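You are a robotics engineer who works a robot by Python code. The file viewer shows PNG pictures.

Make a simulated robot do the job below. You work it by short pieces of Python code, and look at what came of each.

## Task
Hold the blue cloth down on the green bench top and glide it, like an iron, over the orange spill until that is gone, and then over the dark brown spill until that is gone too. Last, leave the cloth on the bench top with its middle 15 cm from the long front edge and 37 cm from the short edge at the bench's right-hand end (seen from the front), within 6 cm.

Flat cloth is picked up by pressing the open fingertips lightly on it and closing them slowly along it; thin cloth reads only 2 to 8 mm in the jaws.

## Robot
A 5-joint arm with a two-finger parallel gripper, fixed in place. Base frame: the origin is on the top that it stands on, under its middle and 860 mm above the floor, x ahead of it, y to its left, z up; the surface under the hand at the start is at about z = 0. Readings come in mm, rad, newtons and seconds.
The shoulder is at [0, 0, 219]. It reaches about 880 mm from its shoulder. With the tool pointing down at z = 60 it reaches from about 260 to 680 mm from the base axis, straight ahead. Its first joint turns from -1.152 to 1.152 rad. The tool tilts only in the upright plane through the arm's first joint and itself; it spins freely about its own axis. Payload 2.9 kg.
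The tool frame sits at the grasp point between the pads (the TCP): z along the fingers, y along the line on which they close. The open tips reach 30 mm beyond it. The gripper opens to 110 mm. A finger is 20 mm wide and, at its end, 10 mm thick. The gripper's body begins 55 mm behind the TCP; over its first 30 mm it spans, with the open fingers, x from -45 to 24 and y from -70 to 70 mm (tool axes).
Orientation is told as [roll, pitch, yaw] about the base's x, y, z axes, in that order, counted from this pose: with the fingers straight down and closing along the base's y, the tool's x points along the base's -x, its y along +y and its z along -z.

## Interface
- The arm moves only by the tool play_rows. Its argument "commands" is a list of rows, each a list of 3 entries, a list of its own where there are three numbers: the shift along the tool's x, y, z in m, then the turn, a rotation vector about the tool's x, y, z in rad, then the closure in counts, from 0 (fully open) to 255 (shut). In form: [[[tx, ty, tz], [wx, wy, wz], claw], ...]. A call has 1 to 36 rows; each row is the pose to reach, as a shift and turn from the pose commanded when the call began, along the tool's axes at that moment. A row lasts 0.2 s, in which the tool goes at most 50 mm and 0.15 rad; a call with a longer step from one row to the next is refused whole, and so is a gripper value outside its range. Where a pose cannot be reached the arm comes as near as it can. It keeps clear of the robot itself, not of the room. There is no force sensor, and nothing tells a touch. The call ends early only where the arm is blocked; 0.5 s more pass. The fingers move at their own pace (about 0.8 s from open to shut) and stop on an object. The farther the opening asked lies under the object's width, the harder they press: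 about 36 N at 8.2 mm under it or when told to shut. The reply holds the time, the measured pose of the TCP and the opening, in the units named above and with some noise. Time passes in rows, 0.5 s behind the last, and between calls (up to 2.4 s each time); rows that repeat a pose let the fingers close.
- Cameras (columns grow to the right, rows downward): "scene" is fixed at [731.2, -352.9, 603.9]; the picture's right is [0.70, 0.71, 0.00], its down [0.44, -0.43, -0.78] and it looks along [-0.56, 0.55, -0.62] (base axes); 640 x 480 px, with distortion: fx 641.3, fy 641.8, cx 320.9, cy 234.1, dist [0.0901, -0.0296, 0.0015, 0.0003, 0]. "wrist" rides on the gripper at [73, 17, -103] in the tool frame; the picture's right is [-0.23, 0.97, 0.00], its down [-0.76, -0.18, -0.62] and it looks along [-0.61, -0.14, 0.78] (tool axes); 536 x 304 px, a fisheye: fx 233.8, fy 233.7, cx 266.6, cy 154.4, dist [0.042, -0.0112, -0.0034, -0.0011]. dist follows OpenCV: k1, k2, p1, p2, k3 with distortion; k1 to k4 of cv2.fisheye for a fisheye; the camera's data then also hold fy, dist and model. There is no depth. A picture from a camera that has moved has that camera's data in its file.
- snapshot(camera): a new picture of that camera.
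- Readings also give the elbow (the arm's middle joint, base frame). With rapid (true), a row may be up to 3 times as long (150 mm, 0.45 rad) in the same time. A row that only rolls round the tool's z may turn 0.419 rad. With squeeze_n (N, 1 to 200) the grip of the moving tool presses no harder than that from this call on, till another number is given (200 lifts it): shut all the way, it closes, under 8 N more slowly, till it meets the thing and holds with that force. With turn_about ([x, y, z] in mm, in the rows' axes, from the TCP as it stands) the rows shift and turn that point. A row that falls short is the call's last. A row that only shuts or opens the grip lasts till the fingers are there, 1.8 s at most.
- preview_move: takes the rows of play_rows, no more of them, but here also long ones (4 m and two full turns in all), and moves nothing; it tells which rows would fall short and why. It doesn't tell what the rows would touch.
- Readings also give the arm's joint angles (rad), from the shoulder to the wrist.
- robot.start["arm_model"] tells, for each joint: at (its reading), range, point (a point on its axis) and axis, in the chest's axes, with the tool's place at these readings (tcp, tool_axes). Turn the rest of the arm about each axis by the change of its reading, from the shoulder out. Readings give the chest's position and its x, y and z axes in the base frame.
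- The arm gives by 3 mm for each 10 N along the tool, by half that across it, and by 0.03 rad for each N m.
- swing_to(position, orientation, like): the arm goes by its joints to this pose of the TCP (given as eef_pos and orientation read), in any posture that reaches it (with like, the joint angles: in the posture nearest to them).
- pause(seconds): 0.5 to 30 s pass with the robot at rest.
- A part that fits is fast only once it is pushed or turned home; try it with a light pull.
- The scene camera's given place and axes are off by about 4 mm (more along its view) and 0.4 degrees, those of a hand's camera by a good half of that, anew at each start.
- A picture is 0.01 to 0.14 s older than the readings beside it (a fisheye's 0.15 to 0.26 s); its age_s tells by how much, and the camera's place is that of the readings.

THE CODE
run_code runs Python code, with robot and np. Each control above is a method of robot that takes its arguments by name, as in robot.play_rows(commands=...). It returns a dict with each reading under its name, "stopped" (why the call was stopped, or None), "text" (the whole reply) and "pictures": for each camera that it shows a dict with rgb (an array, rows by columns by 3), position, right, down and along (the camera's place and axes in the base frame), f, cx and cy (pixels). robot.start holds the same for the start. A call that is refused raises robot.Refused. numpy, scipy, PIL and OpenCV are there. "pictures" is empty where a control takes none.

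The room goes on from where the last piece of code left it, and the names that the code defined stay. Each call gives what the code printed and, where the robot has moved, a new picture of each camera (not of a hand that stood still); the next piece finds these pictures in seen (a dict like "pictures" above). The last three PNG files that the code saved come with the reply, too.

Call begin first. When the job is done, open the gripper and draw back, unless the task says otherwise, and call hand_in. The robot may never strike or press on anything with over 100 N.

Request:
begin()

```text
The code runs in /workdir/runs/start0.
time: 0.0
eef_pos: [354.5, 53.7, 220.7]
orientation: [0.0, 0.002, -0.001]
width: 109.7
joint angles: [-0.152, 0.047, 0.0, 2.018, 0.0, 1.077, 0.152]
elbow: [46.8, 7.0, 556.7]
chest position: [-0.8, 0.4, 218.8]
chest axes: [[1.0, -0.0002, 0.0], [0.0002, 1.0, 0.0], [0.0, 0.0, 1.0]]
at 0 s; pictures: scene, wrist
```

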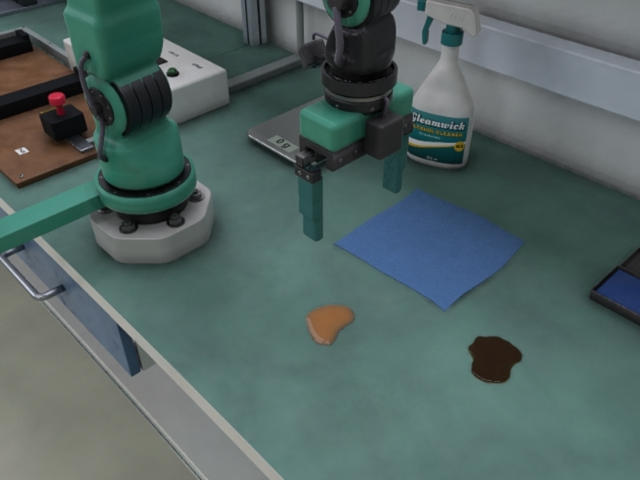

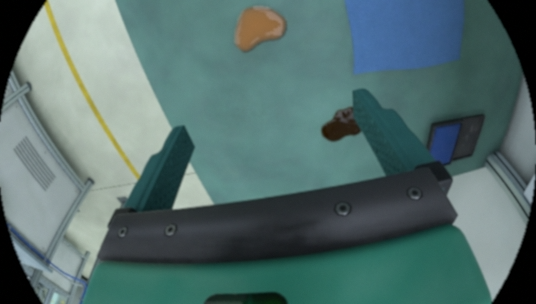

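```python
import numpy as np, cv2
from PIL import Image
s=robot.start
for k,v in s.items():
    if k!='pictures': print(k,v)
for c,p in s['pictures'].items():
    print(c,{k:(v if k!='rgb' else v.shape) for k,v in p.items()})
    Image.fromarray(p['rgb']).resize((p['rgb'].shape[1]*2,p['rgb'].shape[0]*2),Image.LANCZOS).save(c+'0.png')
print([m for m in dir(robot) if not m.startswith('_')])
```

```text
stopped None
text time: 0.0
eef_pos: [354.5, 53.7, 220.7]
orientation: [0.0, 0.002, -0.001]
width: 109.7
joint angles: [-0.152, 0.047, 0.0, 2.018, 0.0, 1.077, 0.152]
elbow: [46.8, 7.0, 556.7]
chest position: [-0.8, 0.4, 218.8]
chest axes: [[1.0, -0.0002, 0.0], [0.0002, 1.0, 0.0], [0.0, 0.0, 1.0]]
time 0.0
eef_pos [354.5, 53.7, 220.7]
orientation [0.0, 0.002, -0.001]
width 109.7
joint angles [-0.152, 0.047, 0.0, 2.018, 0.0, 1.077, 0.152]
elbow [46.8, 7.0, 556.7]
chest position [-0.8, 0.4, 218.8]
chest axes [[1.0, -0.0002, 0.0], [0.0002, 1.0, 0.0], [0.0, 0.0, 1.0]]
arm_model {'at': [-0.15184, 0.04782, 0.0, 2.01673, 0.0, 1.07704, 0.15202], 'range': [[-1.11701, 1.11701], [-1.46608, 2.05949], [0.0, 0.0], [0.03491, 2.56563], [0.0, 0.0], [-1.8675, 2.16421], [-3.00197, 3.00197]], 'point': [[0.0, 0.0, -119.0], [0.0, 0.0, 0.0], [4.8, 0.7, 101.9], [44.8, 6.9, 338.2], [153.1, 23.4, 312.3], [354.4, 54.2, 202.7], [354.4, 54.2, 136.7]], 'axis': [[0.0, 0.0, -1.0], [-0.1513, 0.9885, 0.0], [0.0, 0.0, 0.0], [-0.1513, 0.9885, 0.0], [0.0, 0.0, 0.0], [-0.1513, 0.9885, 0.0], [0.0, 0.0, -1.0]], 'slides': [False, False, False, False, False, False, False], 'tcp': [354.4, 54.2, 1.7], 'tool_axes': [[-1.0, 0.0002, 0.0], [0.0002, 1.0, 0.0], [0.0, 0.0, -1.0]]}
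scene {'position': array([ 731.2, -352.9,  603.9]), 'right': array([0.6993, 0.7149, 0.    ]), 'down': array([ 0.4445, -0.4348, -0.7831]), 'along': array([-0.5598,  0.5476, -0.6219]), 'f': 641.3, 'cx': 320.9, 'cy': 234.1, 'fy': 641.8, 'dist': array([ 0.0901, -0.0296,  0.0015,  0.0003,  0.    ]), 'model': 'radial', 'age_s': 0.031, 'rgb': (480, 640, 3)}
wrist {'position': array([282.8,  71.2, 324.5]), 'right': array([2.270e-01, 9.739e-01, 4.000e-04]), 'down': array([ 0.7625, -0.178 ,  0.622 ]), 'along': array([ 0.6059, -0.1408, -0.7831]), 'f': 233.8, 'cx': 266.6, 'cy': 154.4, 'fy': 233.7, 'dist': array([ 0.042 , -0.0112, -0.0034, -0.0011]), 'model': 'fisheye', 'age_s': 0.244, 'rgb': (304, 536, 3)}
['Refused', 'start']
at 0 s; pictures: scene0.png, wrist0.png
```

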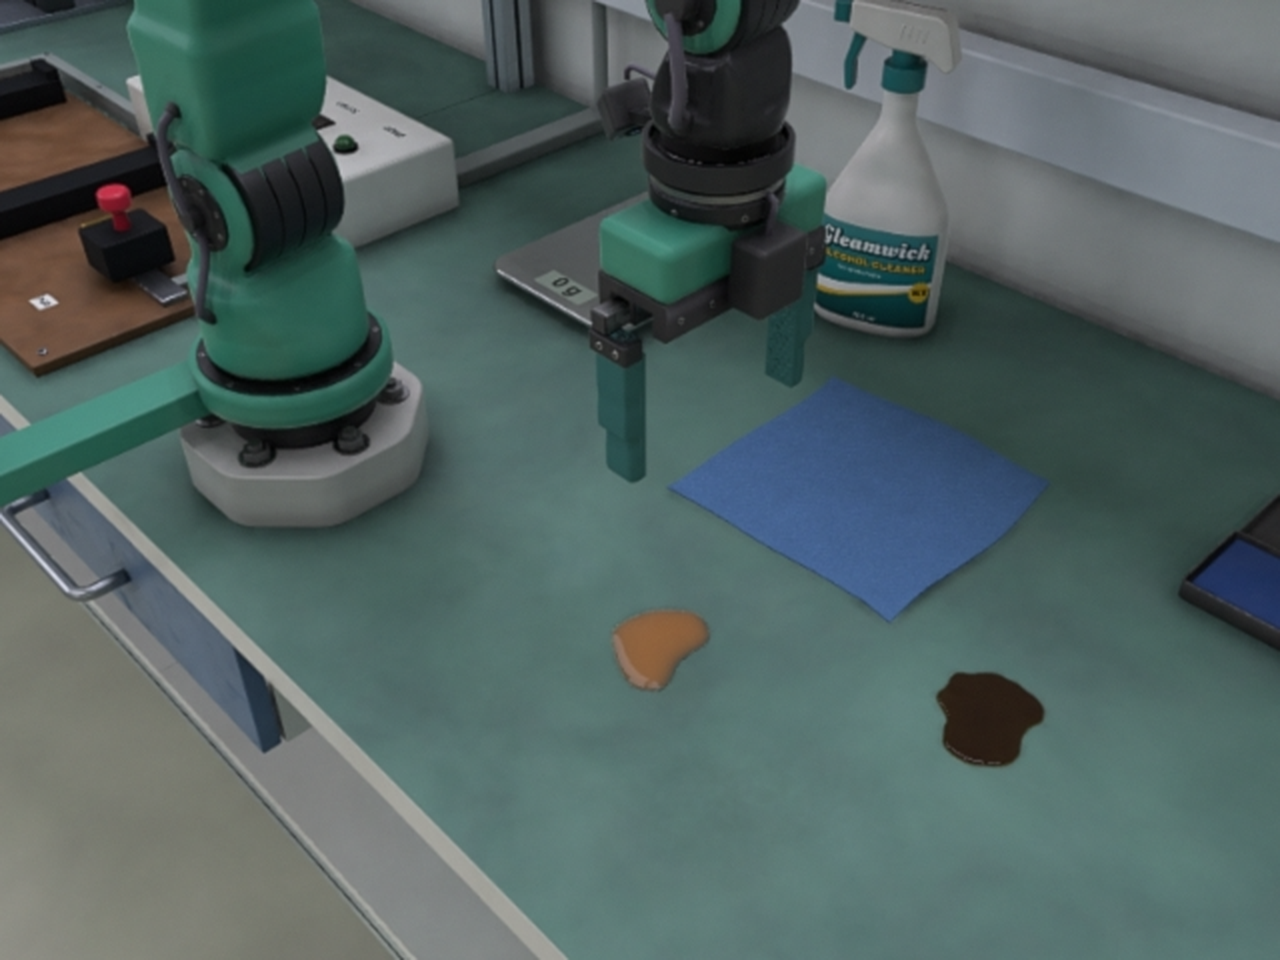

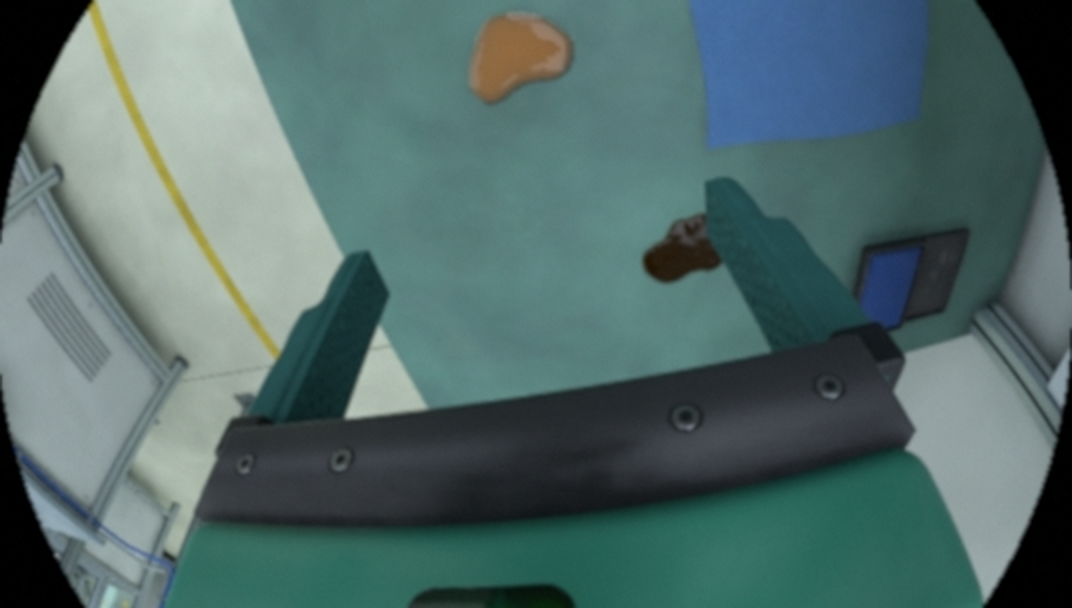

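```python
def ray(p,uv):
    uv=np.asarray(uv,float).reshape(-1,1,2)
    K=np.array([[p['f'],0,p['cx']],[0,p.get('fy',p['f']),p['cy']],[0,0,1]])
    if p['model']=='fisheye':
        n=cv2.fisheye.undistortPoints(uv,K,np.array(p['dist']))
    else:
        n=cv2.undistortPoints(uv,K,np.array(p['dist']))
    n=n.reshape(-1,2)
    d=n[:,:1]*p['right']+n[:,1:]*p['down']+p['along']
    return d/np.linalg.norm(d,axis=1,keepdims=True)
def bp(p,uv,z=0):
    d=ray(p,uv); o=np.array(p['position'])
    t=(z-o[2])/d[:,2]
    return o+d*t[:,None]
def proj(p,P):
    P=np.asarray(P,float).reshape(-1,3)-p['position']
    x=P@p['right'];y=P@p['down'];z=P@p['along']
    D=p['dist']
    if p['model']=='fisheye':
        r=np.hypot(x,y);th=np.arctan2(r,z)
        td=th*(1+D[0]*th**2+D[1]*th**4+D[2]*th**6+D[3]*th**8)
        u=td*x/np.maximum(r,1e-9);v=td*y/np.maximum(r,1e-9)
        bad=th>1.35
    else:
        a=x/z;b=y/z;r2=a*a+b*b
        k=1+D[0]*r2+D[1]*r2**2+D[4]*r2**3
        u=a*k+2*D[2]*a*b+D[3]*(r2+2*a*a);v=b*k+D[2]*(r2+2*b*b)+2*D[3]*a*b
        bad=(z<=0)|(r2>1)
    o=np.stack([u*p['f']+p['cx'],v*p.get('fy',p['f'])+p['cy']],1)
    o[bad]=-1000
    return o
def topmap(p,name=None,x0=-100,x1=1000,y0=-300,y1=600,sc=1.0,z=0,grid=100):
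    xs=np.arange(x0,x1,1/sc);ys=np.arange(y1,y0,-1/sc)
    X,Y=np.meshgrid(xs,ys)
    uv=proj(p,np.stack([X.ravel(),Y.ravel(),np.full(X.size,z)],1)).astype(np.float32)
    im=cv2.remap(np.ascontiguousarray(p['rgb']),uv[:,0].reshape(X.shape),uv[:,1].reshape(X.shape),cv2.INTER_CUBIC)
    if name:
        o=im.copy()
        if grid:
            for x in range(int(np.ceil(x0/grid))*grid,int(x1),grid):
                c=int((x-x0)*sc);o[:,c]=(o[:,c]*0.6+100).astype(np.uint8);cv2.putText(o,str(x),(c+2,12),0,0.4,(255,255,0),1)
            for y in range(int(np.ceil(y0/grid))*grid,int(y1),grid):
                r=min(int((y1-y)*sc),o.shape[0]-1);o[r]=(o[r]*0.6+100).astype(np.uint8);cv2.putText(o,str(y),(2,r-2),0,0.4,(255,255,0),1)
        Image.fromarray(o).save(name)
    return im
S0=s['pictures']['scene'];W0=s['pictures']['wrist']
print('cloth',bp(S0,np.array([[670,488],[835,378],[1049,484],[891,622]])/2))
print('orange',bp(S0,[[329,323]]),'brown',bp(S0,[[494,359]]))
print('front',bp(S0,np.array([[0,395],[200,593],[566,958]])/2))
print('W cloth',bp(W0,np.array([[709,149],[920,118]])/2))
print('W front',bp(W0,np.array([[232,0],[340,250],[428,406]])/2))
print('W right',bp(W0,np.array([[905,352],[970,334]])/2))
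topmap(S0,'ms.png');topmap(W0,'mw.png')
```

```text
cloth [[219.13196124 177.30365229   0.        ]
 [213.65222558 377.2870842    0.        ]
 [411.33314923 381.06095149   0.        ]
 [417.37380238 182.4279664    0.        ]]
orange [[326.26804323  57.78564932   0.        ]] brown [[506.56358185 158.97993514   0.        ]]
front [[-238.68436785 -121.69481568    0.        ]
 [  76.73541432 -125.70887286    0.        ]
 [ 445.67384149 -127.37919722    0.        ]]
W cloth [[416.00527969 174.23980561   0.        ]
 [408.31976509 375.6890428    0.        ]]
W front [[ 214.51963845 -130.897095      0.        ]
 [ 434.58138994 -132.2420231     0.        ]
 [ 640.37344751 -130.52401118    0.        ]]
W right [[702.07905959 438.08823941   0.        ]
 [704.27130628 558.13013968   0.        ]]
at 0 s; pictures: ms.png, mw.png
```

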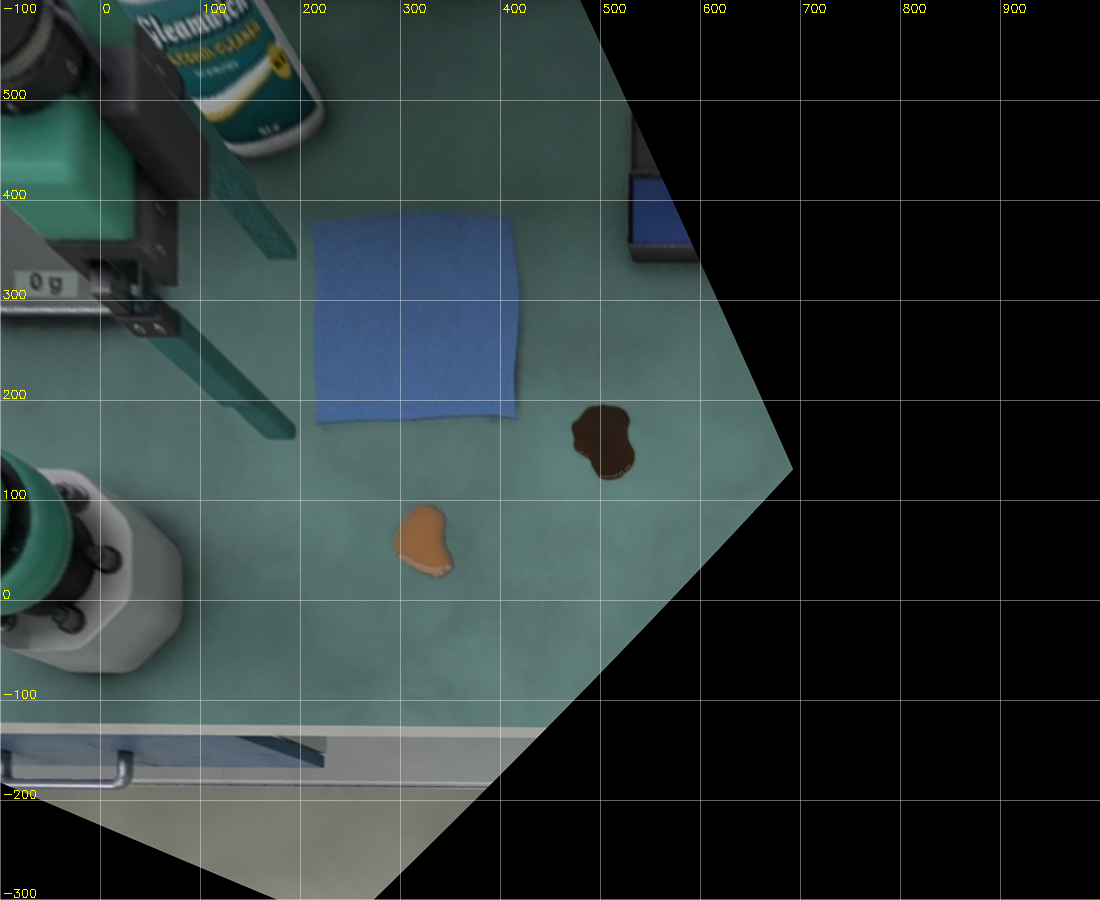

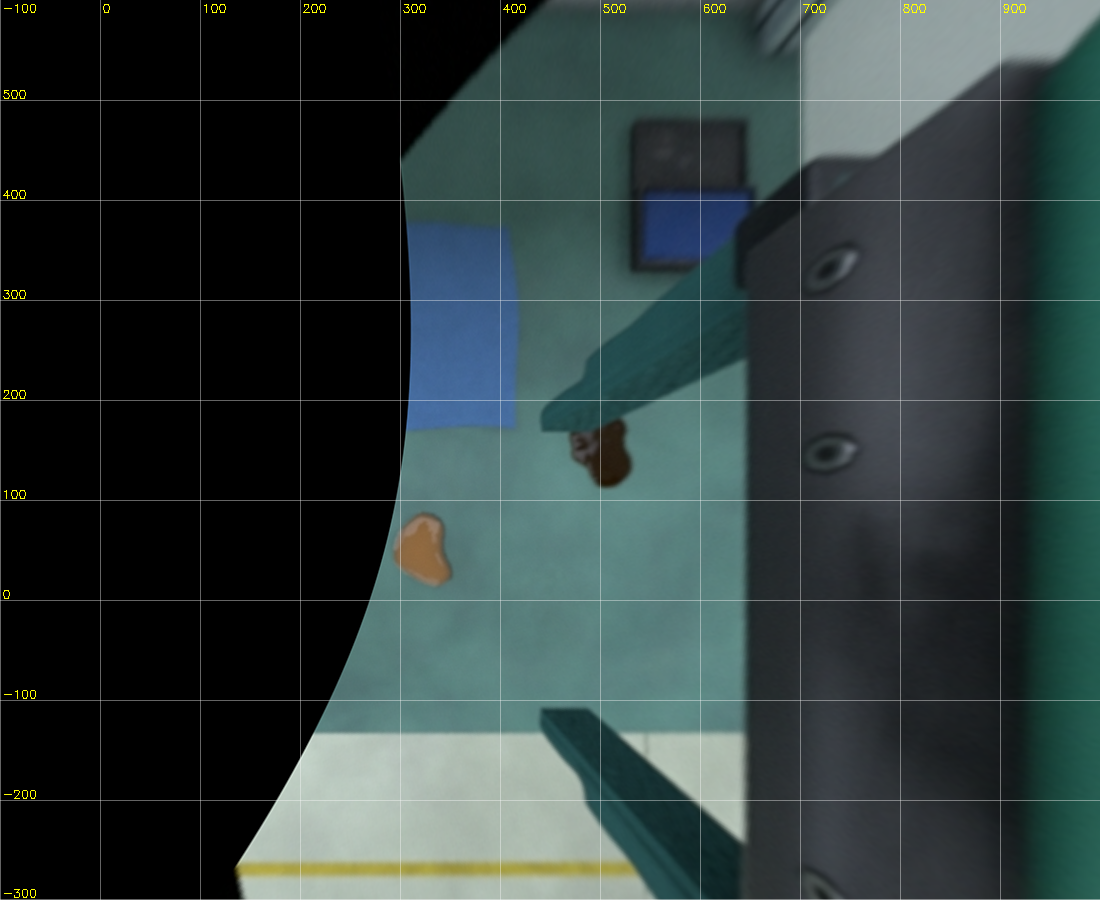

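```python
from scipy.spatial.transform import Rotation as Rot
R0=np.diag([-1.,1,-1])
def Rof(yaw,pitch=0): return Rot.from_euler('z',yaw).as_matrix()@Rot.from_euler('y',pitch).as_matrix()@R0
cmd={'p':np.array([354.4,54.2,220.7]),'yaw':0.0,'g':0}
last=None
def play(wps,**kw):
    # wps: list of (pos,yaw,g) absolute rows
    global last
    for i in range(0,len(wps),36):
        ch=wps[i:i+36]
        Rc=Rof(cmd['yaw']);rows=[]
        for p,yw,g in ch:
            t=Rc.T@(np.array(p,float)-cmd['p'])/1000
            rows.append([[float(a) for a in t],[0.,0.,float(-(yw-cmd['yaw']))],int(round(g))])
        r=robot.play_rows(commands=rows,**kw);last=r
        cmd['p']=np.array(ch[-1][0],float);cmd['yaw']=ch[-1][1];cmd['g']=ch[-1][2]
        if r['stopped']:
            print('STOPPED',r['text']);raise RuntimeError('stopped')
    return r
def path(pts,step=30,ystep=0.12,gstep=255):
    out=[];p0=cmd['p'].copy();y0=cmd['yaw'];g0=cmd['g']
    for q in pts:
        p1=np.array(q[:3],float);y1=q[3] if len(q)>3 and q[3] is not None else y0;g1=q[4] if len(q)>4 else g0
        n=int(max(1,np.ceil(np.linalg.norm(p1-p0)/step),np.ceil(abs(y1-y0)/ystep),np.ceil(abs(g1-g0)/gstep)))
        for k in range(1,n+1):
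            a=k/n;out.append((p0+(p1-p0)*a,y0+(y1-y0)*a,g0+(g1-g0)*a))
        p0,y0,g0=p1,y1,g1
    return out
def go(*pts,step=30,ystep=0.12,gstep=255,v=True,**kw):
    r=play(path(pts,step,ystep,gstep),**kw)
    if v: print('t',r['time'],'cmd',cmd['p'].round(1),round(cmd['yaw'],3),'meas',r['eef_pos'],r['orientation'],'w',r['width'])
    return r
def snap(c):
    r=robot.snapshot(camera=c);return r['pictures'][c]
def save(p,name,k=2):
    Image.fromarray(p['rgb']).resize((p['rgb'].shape[1]*k,p['rgb'].shape[0]*k),Image.LANCZOS).save(name)
go((560,40,280,0))
robot.pause(seconds=0.5)
W1=snap('wrist');S1=snap('scene')
topmap(W1,'mw.png');topmap(S1,'ms.png')
```

```text
t 2.2 cmd [560.  40. 280.] 0.0 meas [559.8, 40.0, 281.0] [0.0, 0.003, -0.001] w 109.7
at 3 s; pictures: scene, wrist, mw.png, ms.png
```

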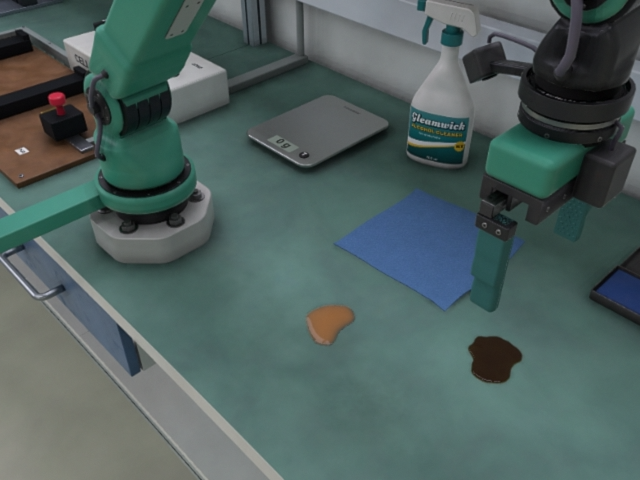

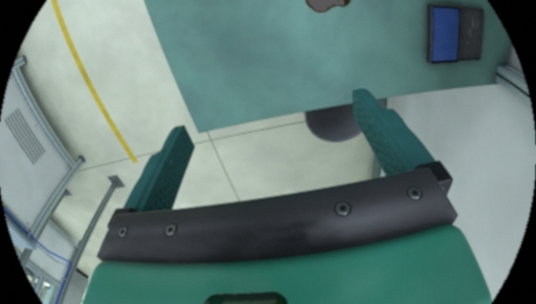

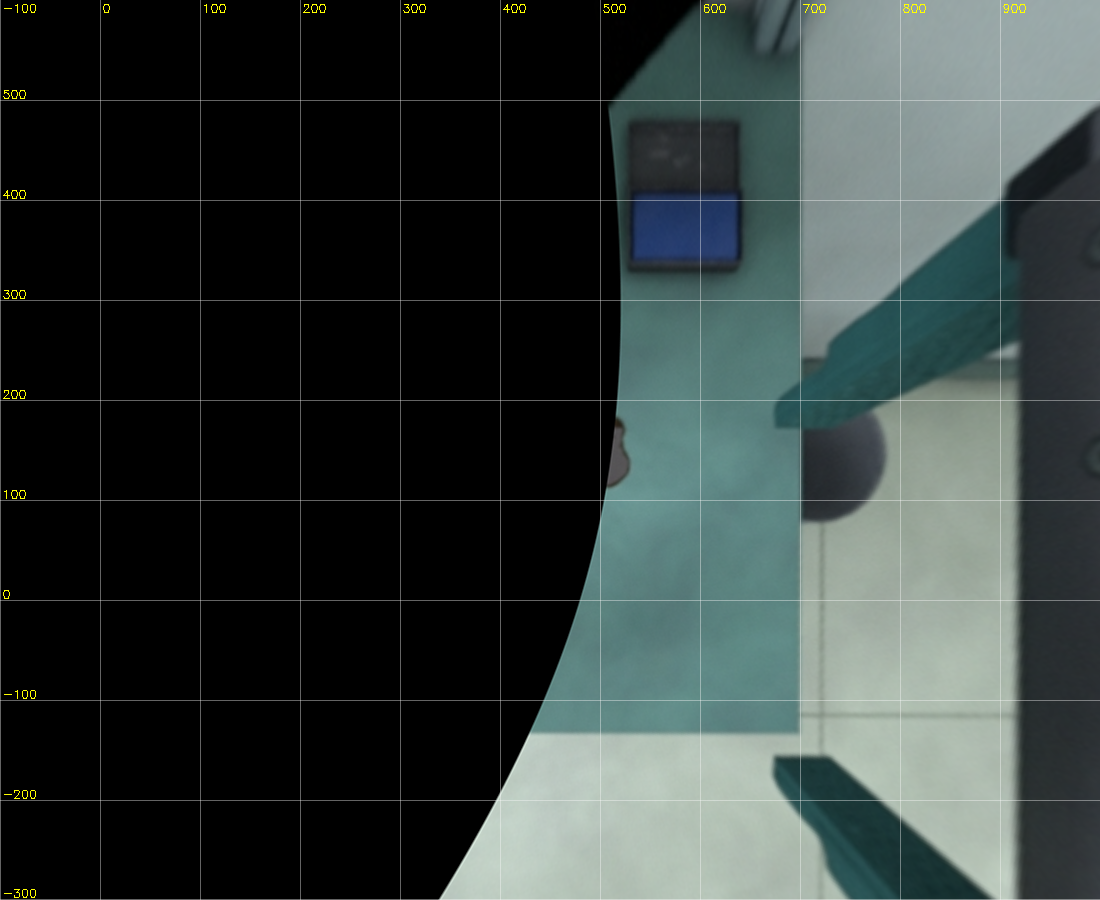

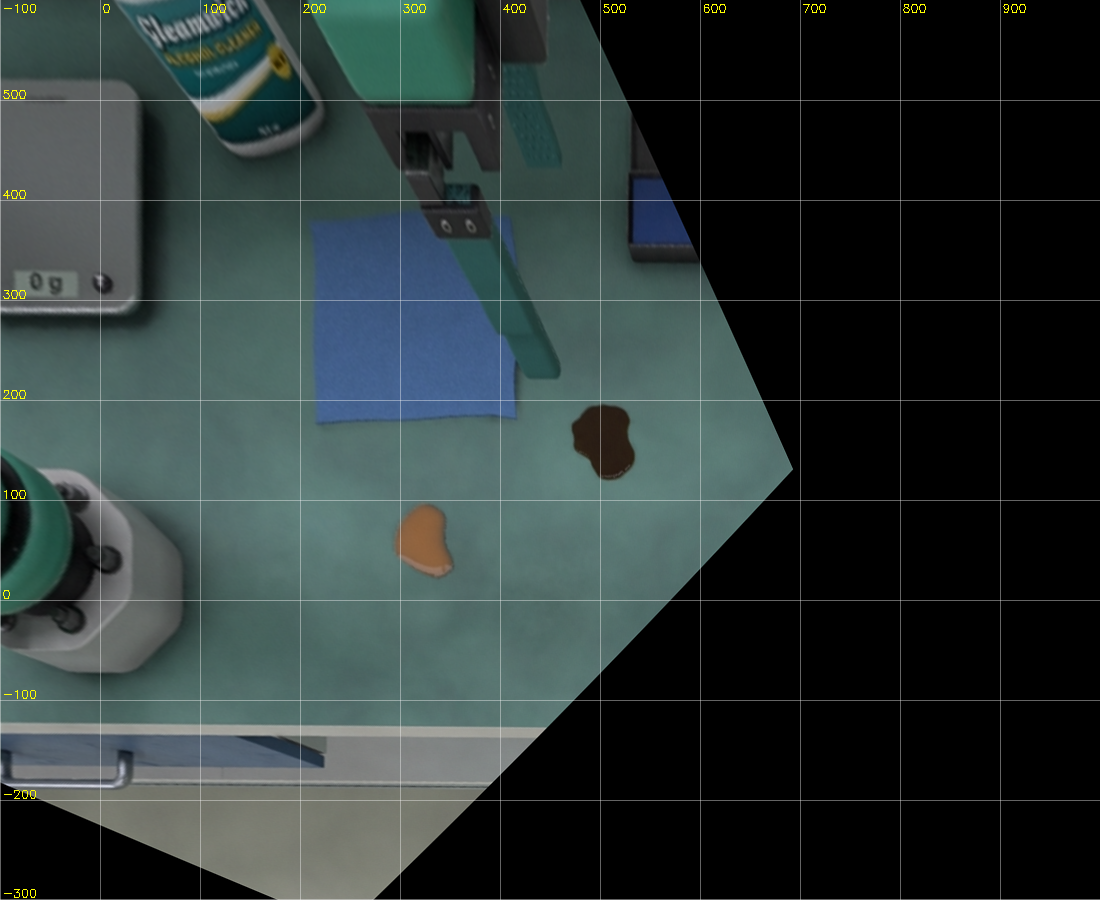

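```python
go((314,272,200,0),step=35)
robot.pause(seconds=0.5)
W2=snap('wrist')
go((314,272,50,0),step=20)
for z in [42,38,36,35,34,33,32]:
    go((314,272,z,0),step=4)
    r=robot.pause(seconds=0.5);print('   ',r['eef_pos'],r['orientation'],r['joint angles'])
topmap(W2,'mw.png',x0=100,x1=700,y0=-50,y1=500,sc=1.5,grid=50)
```

```text
STOPPED time: 5.5
eef_pos: [322.3, 264.6, 202.0]
orientation: [0.002, -0.002, -0.014]
width: 109.7
joint angles: [-0.688, 0.227, 0.0, 1.854, 0.0, 1.058, 0.702]
elbow: [81.5, 68.1, 543.9]
joints allow a turn about the tool's z of: [2.269, -3.665]
chest position: [-0.8, 0.4, 218.8]
chest axes: [[1.0, 0.0001, 0.0], [-0.0001, 1.0, 0.0001], [0.0, -0.0001, 1.0]]
stopped in row 10: the arm was blocked; the commanded pose is now the measured one
Traceback (most recent call last):
  File "code4", line 2, in <module>
    go((314,272,200,0),step=35)
    ~~^^^^^^^^^^^^^^^^^^^^^^^^^
  File "code3", line 31, in go
    r=play(path(pts,step,ystep,gstep),**kw)
  File "code3", line 19, in play
    print('STOPPED',r['text']);raise RuntimeError('stopped')
                               ^^^^^^^^^^^^^^^^^^^^^^^^^^^^^
RuntimeError: stopped
at 6 s; pictures: scene, wrist
```

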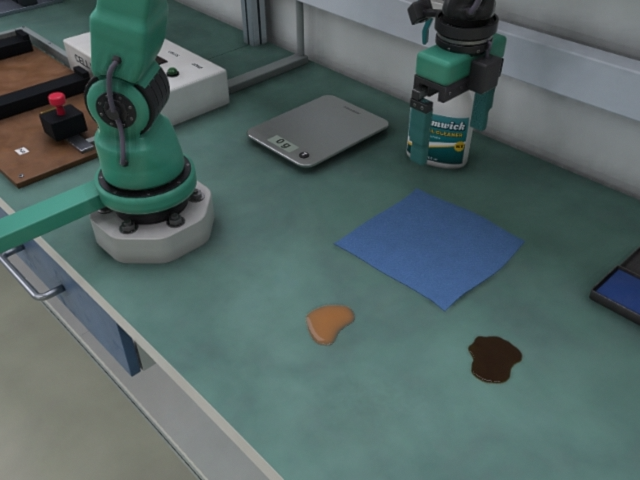

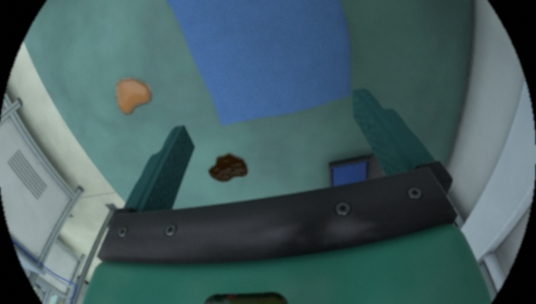

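```python
print(last['text'])
save(seen['scene'],'a.png');save(seen['wrist'],'b.png',3)
r=robot.pause(seconds=0.5);print(r['text'])
```

```text
time: 5.5
eef_pos: [322.3, 264.6, 202.0]
orientation: [0.002, -0.002, -0.014]
width: 109.7
joint angles: [-0.688, 0.227, 0.0, 1.854, 0.0, 1.058, 0.702]
elbow: [81.5, 68.1, 543.9]
joints allow a turn about the tool's z of: [2.269, -3.665]
chest position: [-0.8, 0.4, 218.8]
chest axes: [[1.0, 0.0001, 0.0], [-0.0001, 1.0, 0.0001], [0.0, -0.0001, 1.0]]
stopped in row 10: the arm was blocked; the commanded pose is now the measured one
time: 6.0
eef_pos: [322.3, 264.6, 202.0]
orientation: [0.002, -0.002, -0.014]
width: 109.7
joint angles: [-0.688, 0.227, 0.0, 1.854, 0.0, 1.058, 0.702]
elbow: [80.6, 65.9, 541.9]
chest position: [-0.8, 0.4, 218.8]
chest axes: [[1.0, 0.0, 0.0], [0.0, 1.0, 0.0], [0.0, 0.0, 1.0]]
at 6 s; pictures: scene, wrist, a.png, b.png
```

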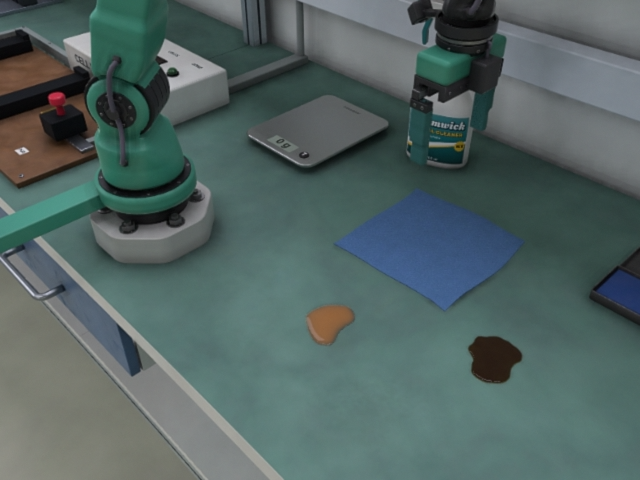

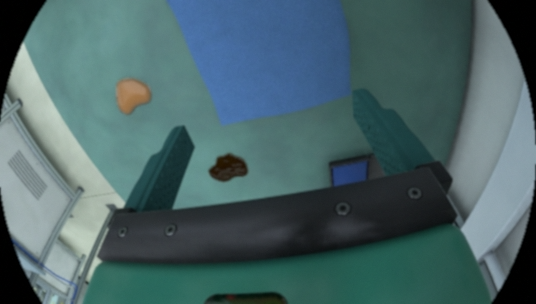

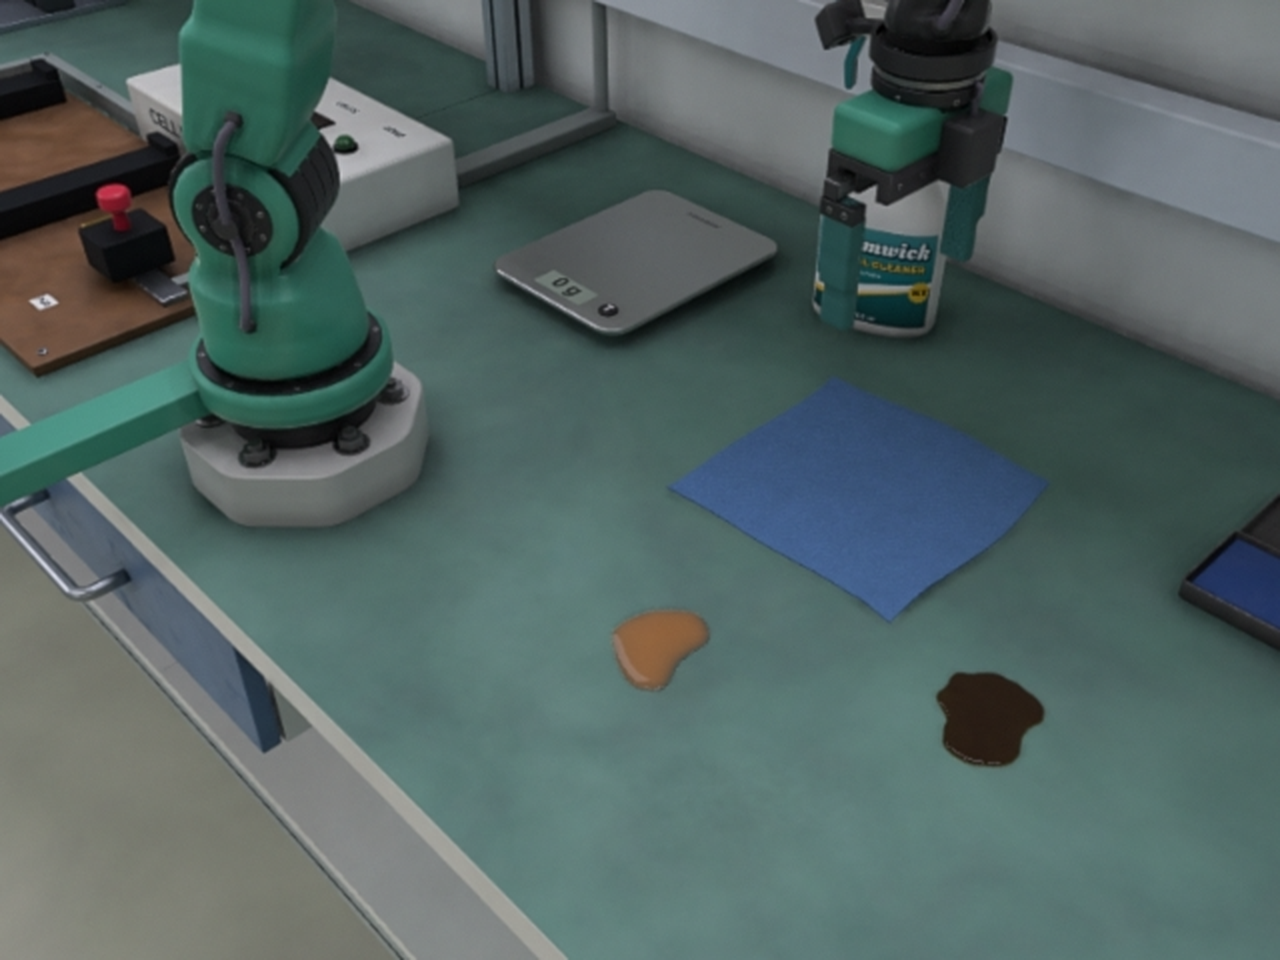

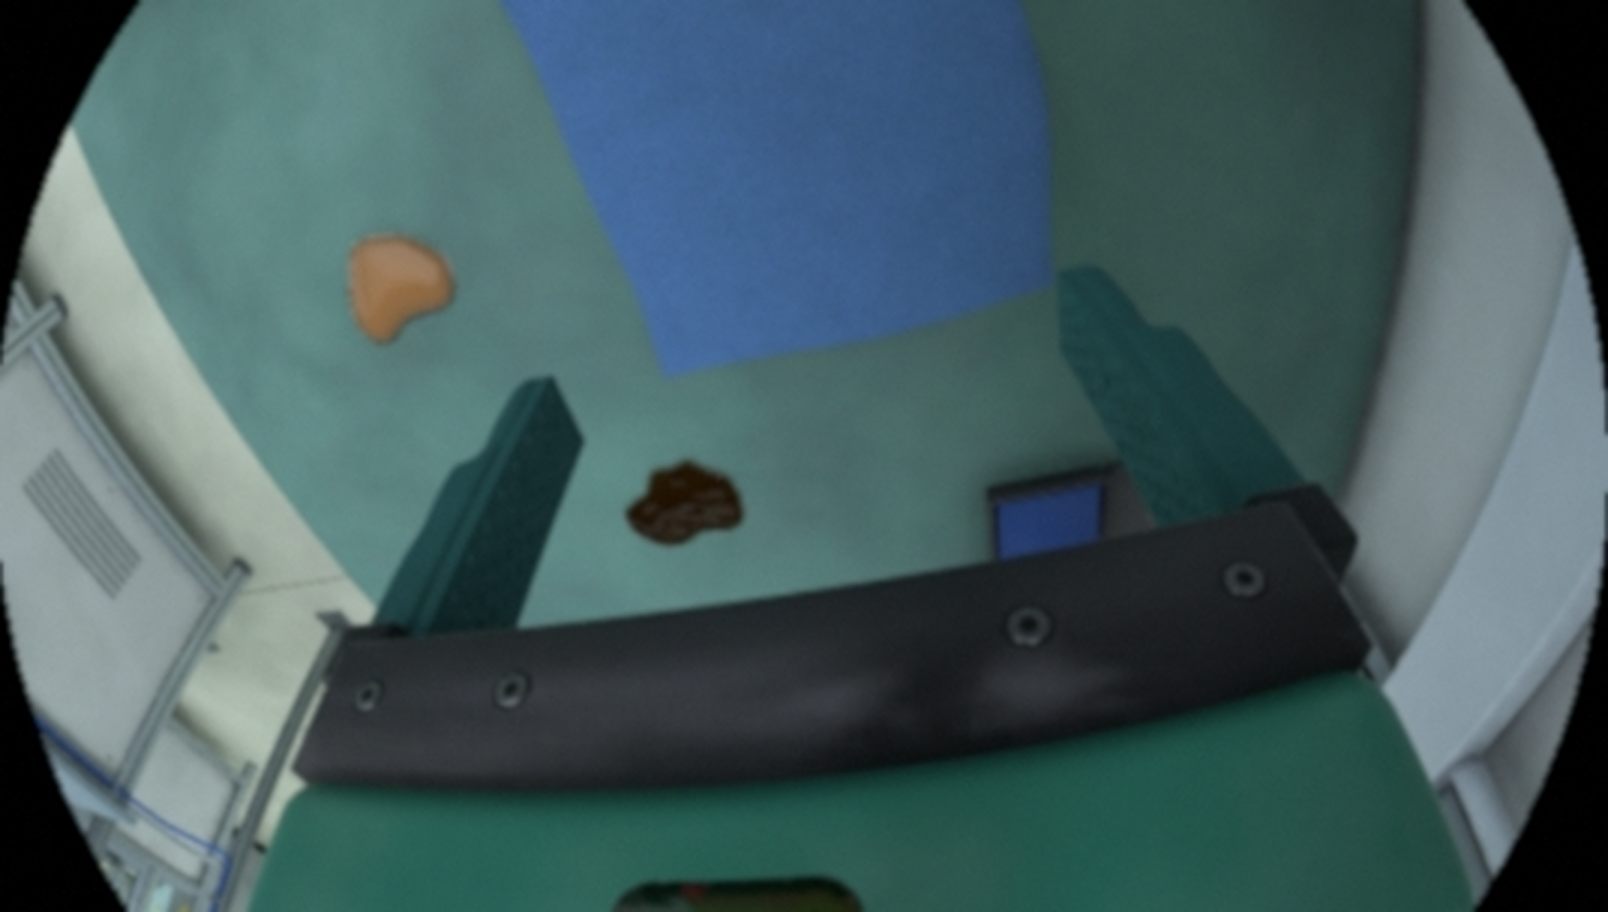

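```python
def Rfull(az,tilt,spin):
    return Rot.from_euler('z',az).as_matrix()@Rot.from_euler('y',-tilt).as_matrix()@Rot.from_euler('z',spin).as_matrix()@R0
def Rread(o): return Rot.from_euler('xyz',o).as_matrix()@R0
cmd={'p':np.array(r['eef_pos']),'R':Rread(r['orientation']),'yaw':r['orientation'][2],'tilt':0.0,'g':0}
def Rpose(p,yaw,tilt):
    az=np.arctan2(p[1],p[0]);return Rfull(az,tilt,yaw-az)
def mkrows(ch):
    Rc=cmd['R'];rows=[]
    for p,yw,g,tl in ch:
        t=Rc.T@(np.array(p,float)-cmd['p'])/1000
        w=Rot.from_matrix(Rc.T@Rpose(p,yw,tl)).as_rotvec()
        rows.append([[float(a) for a in t],[float(a) for a in w],int(round(g))])
    return rows
def play(wps,**kw):
    global last
    for i in range(0,len(wps),36):
        ch=wps[i:i+36]
        r=robot.play_rows(commands=mkrows(ch),**kw);last=r
        p,yw,g,tl=ch[-1]
        cmd.update(p=np.array(p,float),yaw=yw,g=g,tilt=tl,R=Rpose(p,yw,tl))
        if r['stopped']:
            cmd.update(p=np.array(r['eef_pos']),R=Rread(r['orientation']))
            print('STOPPED',r['text']);raise RuntimeError('stopped')
    return r
def path(pts,step=30,ystep=0.1,gstep=255):
    out=[];p0=cmd['p'].copy();y0=cmd['yaw'];g0=cmd['g'];t0=cmd['tilt']
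    for q in pts:
        p1=np.array(q[:3],float);y1=q[3] if len(q)>3 and q[3] is not None else y0
        g1=q[4] if len(q)>4 and q[4] is not None else g0;t1=q[5] if len(q)>5 else t0
        n=int(max(1,np.ceil(np.linalg.norm(p1-p0)/step-1e-6),np.ceil(np.hypot(y1-y0,t1-t0)/ystep),np.ceil(abs(g1-g0)/gstep)))
        for k in range(1,n+1):
            a=k/n;out.append((p0+(p1-p0)*a,y0+(y1-y0)*a,g0+(g1-g0)*a,t0+(t1-t0)*a))
        p0,y0,g0,t0=p1,y1,g1,t1
    return out
go((370,210,190,0),(420,50,200,0),step=15)
print(robot.preview_move(commands=mkrows(path([(560,56,330,0.1,0,1.4)],step=20)))['text'])
```

```text
t 9.9 cmd [420.  50. 200.] 0.0 meas [420.0, 48.9, 200.4] [0.0, -0.001, -0.002] w 109.7
every row is in reach
at 10 s; pictures: scene, wrist
```

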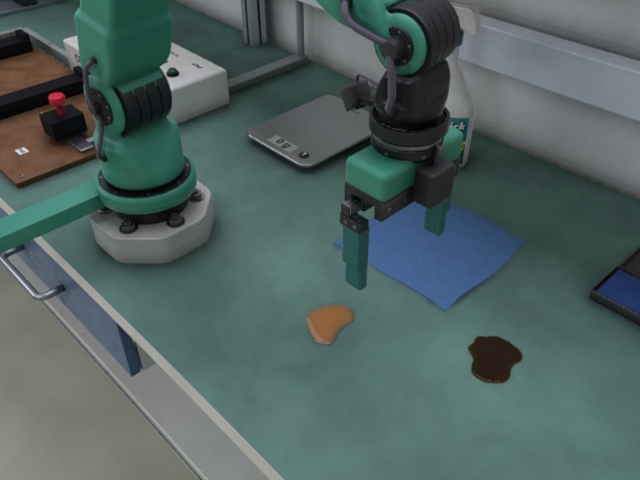

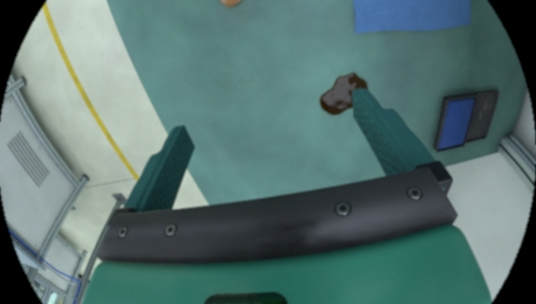

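```python
go((560,56,300,0.1,0,1.2),step=15,ystep=0.08)
robot.pause(seconds=0.5)
U1=snap('wrist')
Image.fromarray(U1['rgb'][::-1,::-1]).resize((536*3,304*3),Image.LANCZOS).save('a.png')
print({k:v for k,v in U1.items() if k!='rgb'})
```

```text
t 13.7 cmd [560.  56. 300.] 0.1 meas [560.1, 55.3, 300.2] [0.011, -1.2, 0.088] w 109.7
{'position': array([437.9,  61.4, 269.4]), 'right': array([-0.0136,  0.9763,  0.216 ]), 'down': array([-0.2883, -0.2107,  0.9341]), 'along': array([ 0.9574, -0.0496,  0.2843]), 'f': 233.8, 'cx': 266.6, 'cy': 154.4, 'fy': 233.7, 'dist': array([ 0.042 , -0.0112, -0.0034, -0.0011]), 'model': 'fisheye', 'age_s': 0.225}
at 14 s; pictures: scene, wrist, a.png
```

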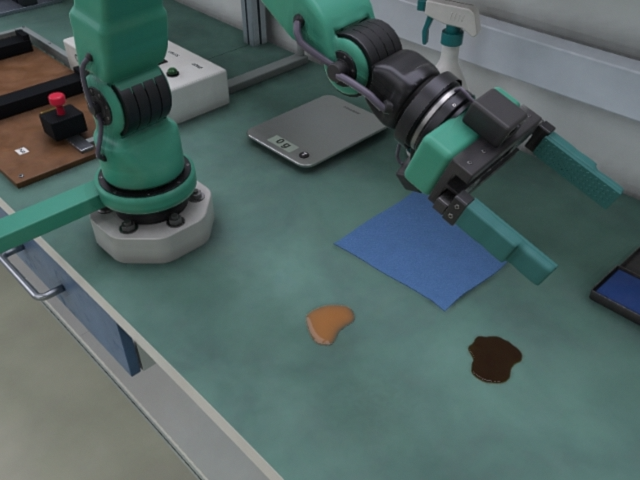

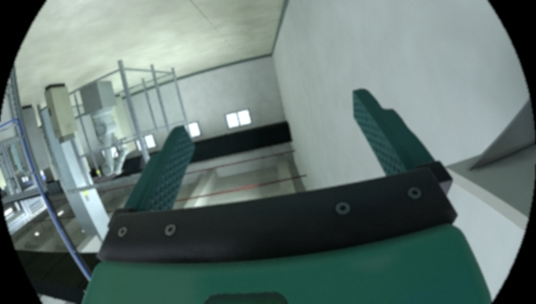

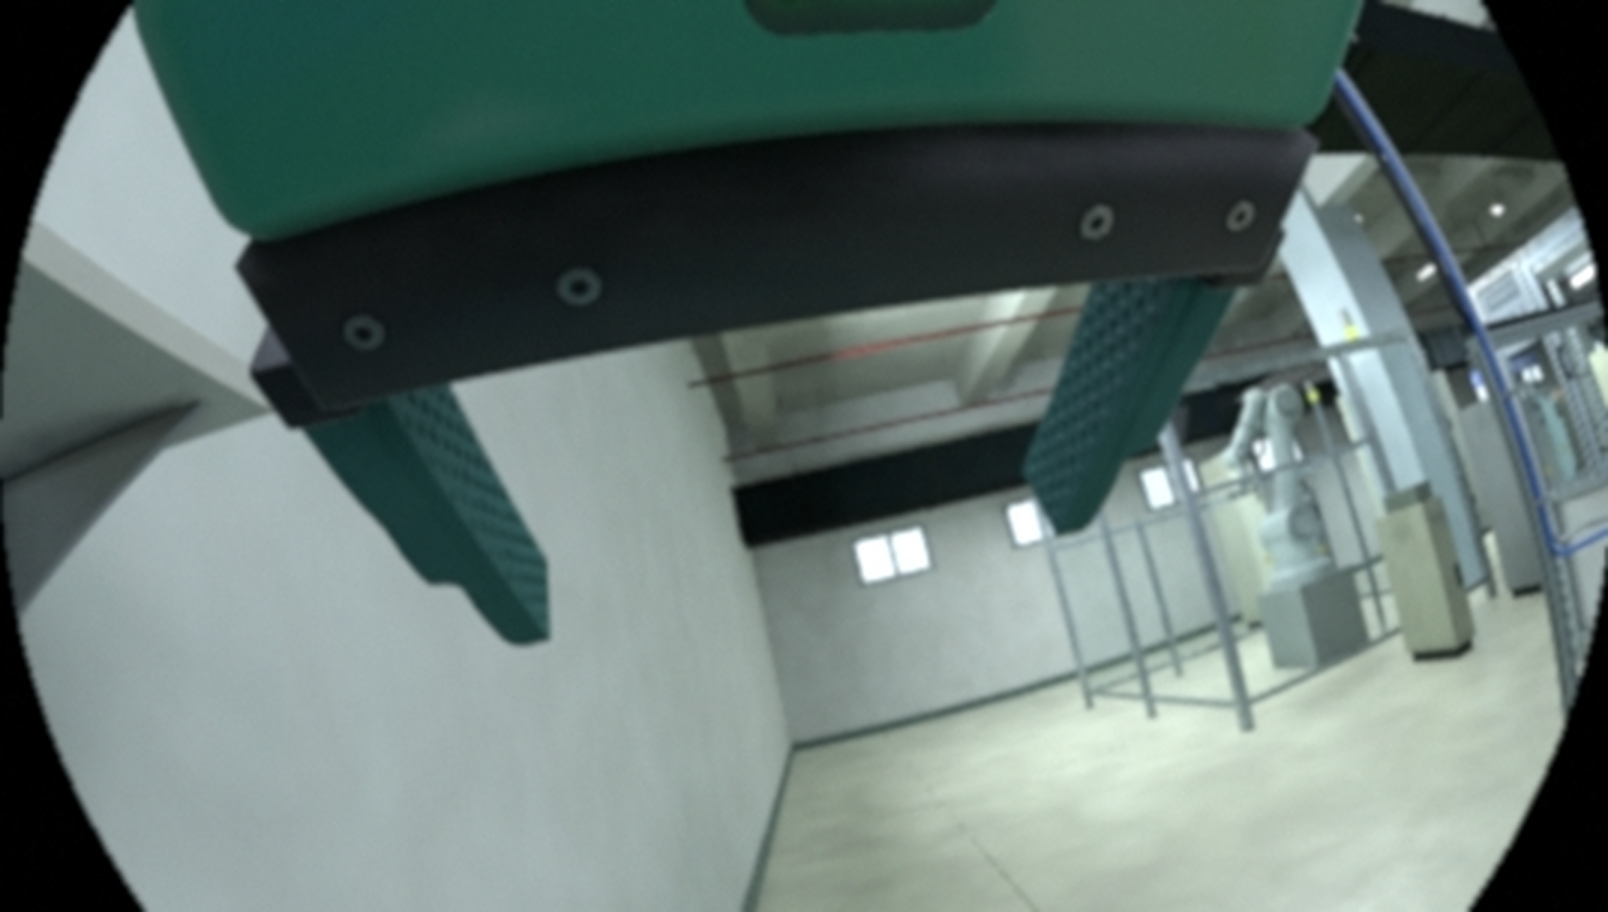

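```python
def unflip(uv,k=3): 
    uv=np.array(uv,float);return np.stack([535-(uv[:,0]/k-1/3),303-(uv[:,1]/k-1/3)],1)
d=ray(U1,unflip([[275,412],[20,262],[130,328],[35,222],[250,372]]))
print(d)
for x in [690,700]: print(U1['position']+d[0]*(x-U1['position'][0])/d[0,0])
go((540,54,260,0.1+0.9,0,1.2),step=15,ystep=0.1)
robot.pause(seconds=0.5)
U2=snap('wrist')
Image.fromarray(U2['rgb'][::-1,::-1]).resize((536*3,304*3),Image.LANCZOS).save('a.png')
print({k:v for k,v in U2.items() if k!='rgb'})
```

```text
[[0.68202436 0.61448704 0.39654565]
 [0.34331942 0.79164455 0.50540151]
 [0.50185081 0.72618109 0.46990084]
 [0.33578926 0.76749008 0.54608108]
 [0.64132937 0.62826097 0.44043704]]
[690.         288.53585296 415.97710749]
[700.         297.54560516 421.79135213]
t 16.5 cmd [540.  54. 260.] 1.0 meas [538.6, 53.6, 260.6] [-1.116, -0.619, 1.394] w 109.7
{'position': array([427.1,  -5.2, 241.5]), 'right': array([-0.3014,  0.7573, -0.5795]), 'down': array([-0.4091,  0.4463,  0.796 ]), 'along': array([0.8613, 0.4769, 0.1752]), 'f': 233.8, 'cx': 266.6, 'cy': 154.4, 'fy': 233.7, 'dist': array([ 0.042 , -0.0112, -0.0034, -0.0011]), 'model': 'fisheye', 'age_s': 0.22}
at 17 s; pictures: scene, wrist, a.png
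```

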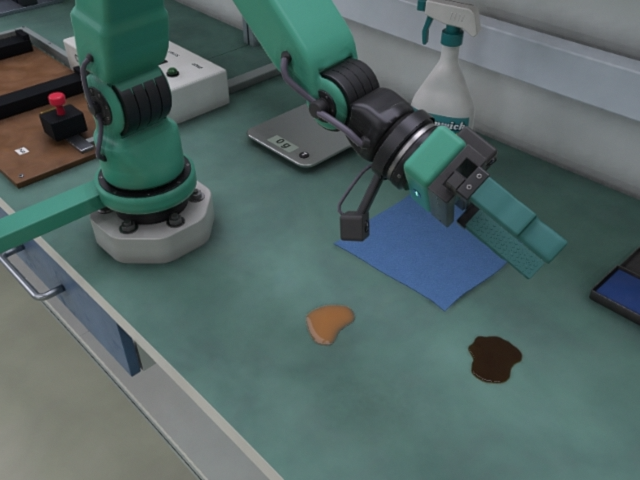

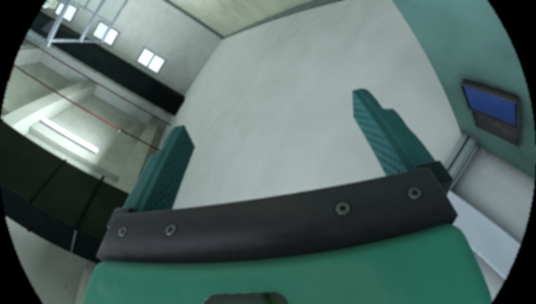

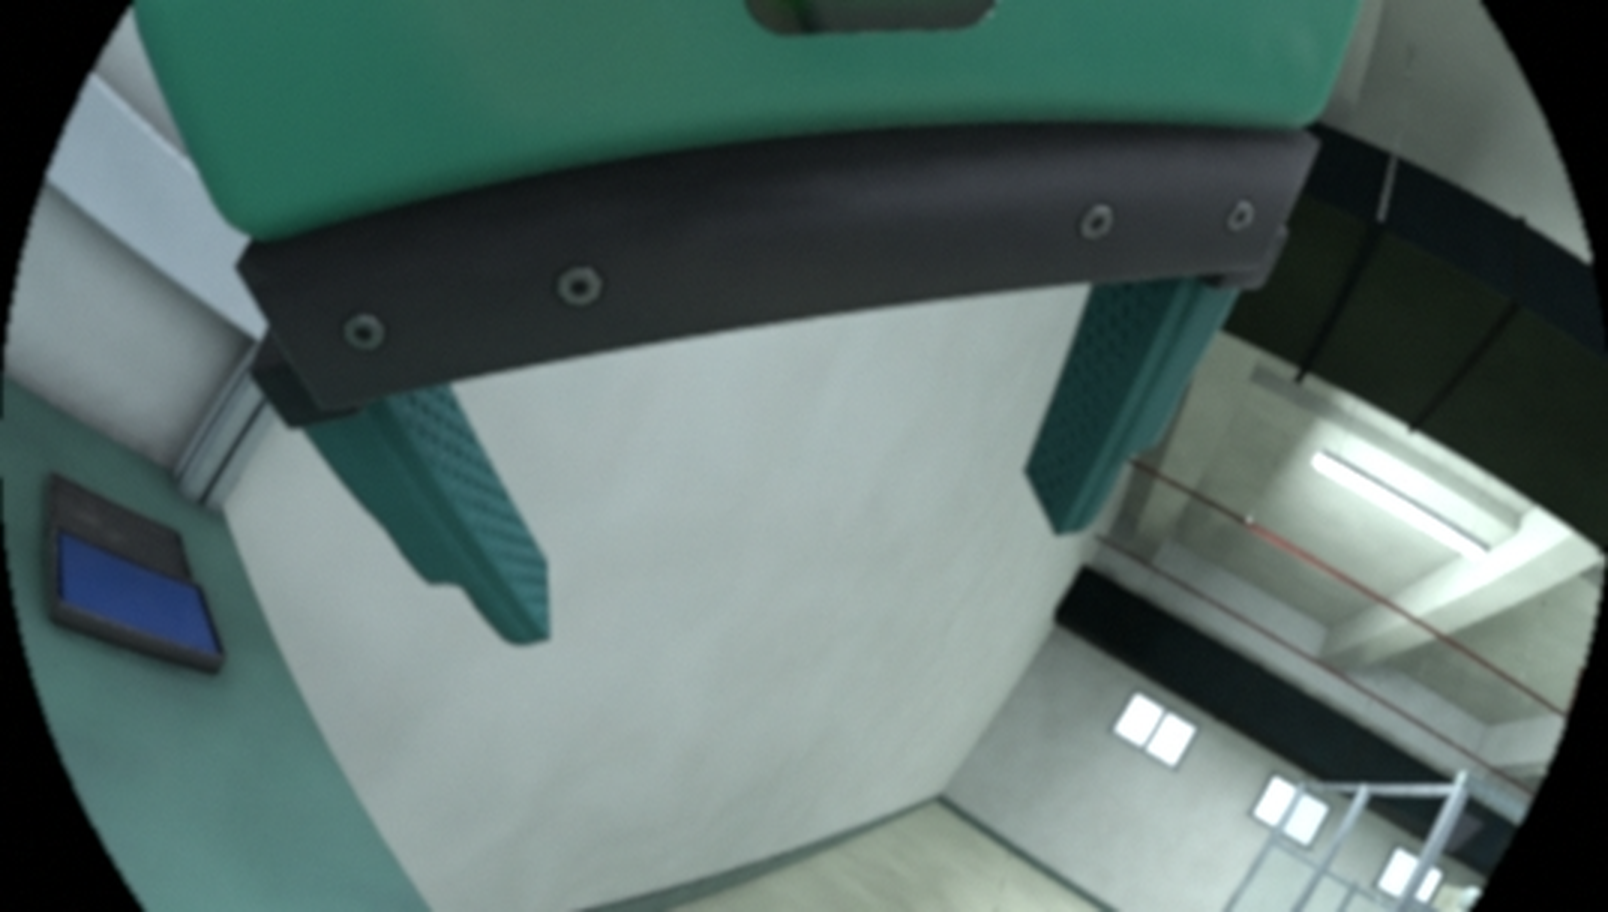

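```python
go((540,54,260,0.1,0,1.2),(420,50,200,0,0,0),(400,80,90,0),step=15,ystep=0.1)
go((314,262,80,0),step=12)
robot.pause(seconds=0.5)
W2=snap('wrist')
print(last['elbow'])
topmap(W2,'mw.png',x0=100,x1=700,y0=-50,y1=500,sc=1.5,grid=50)
```

```text
t 23.5 cmd [400.  80.  90.] 0.0 meas [399.7, 81.1, 90.5] [0.0, -0.003, 0.0] w 109.7
t 27.4 cmd [314. 262.  80.] 0.0 meas [312.7, 262.1, 81.4] [0.0, -0.001, -0.001] w 109.7
[122.1, 105.2, 519.7]
at 28 s; pictures: scene, wrist, mw.png
```

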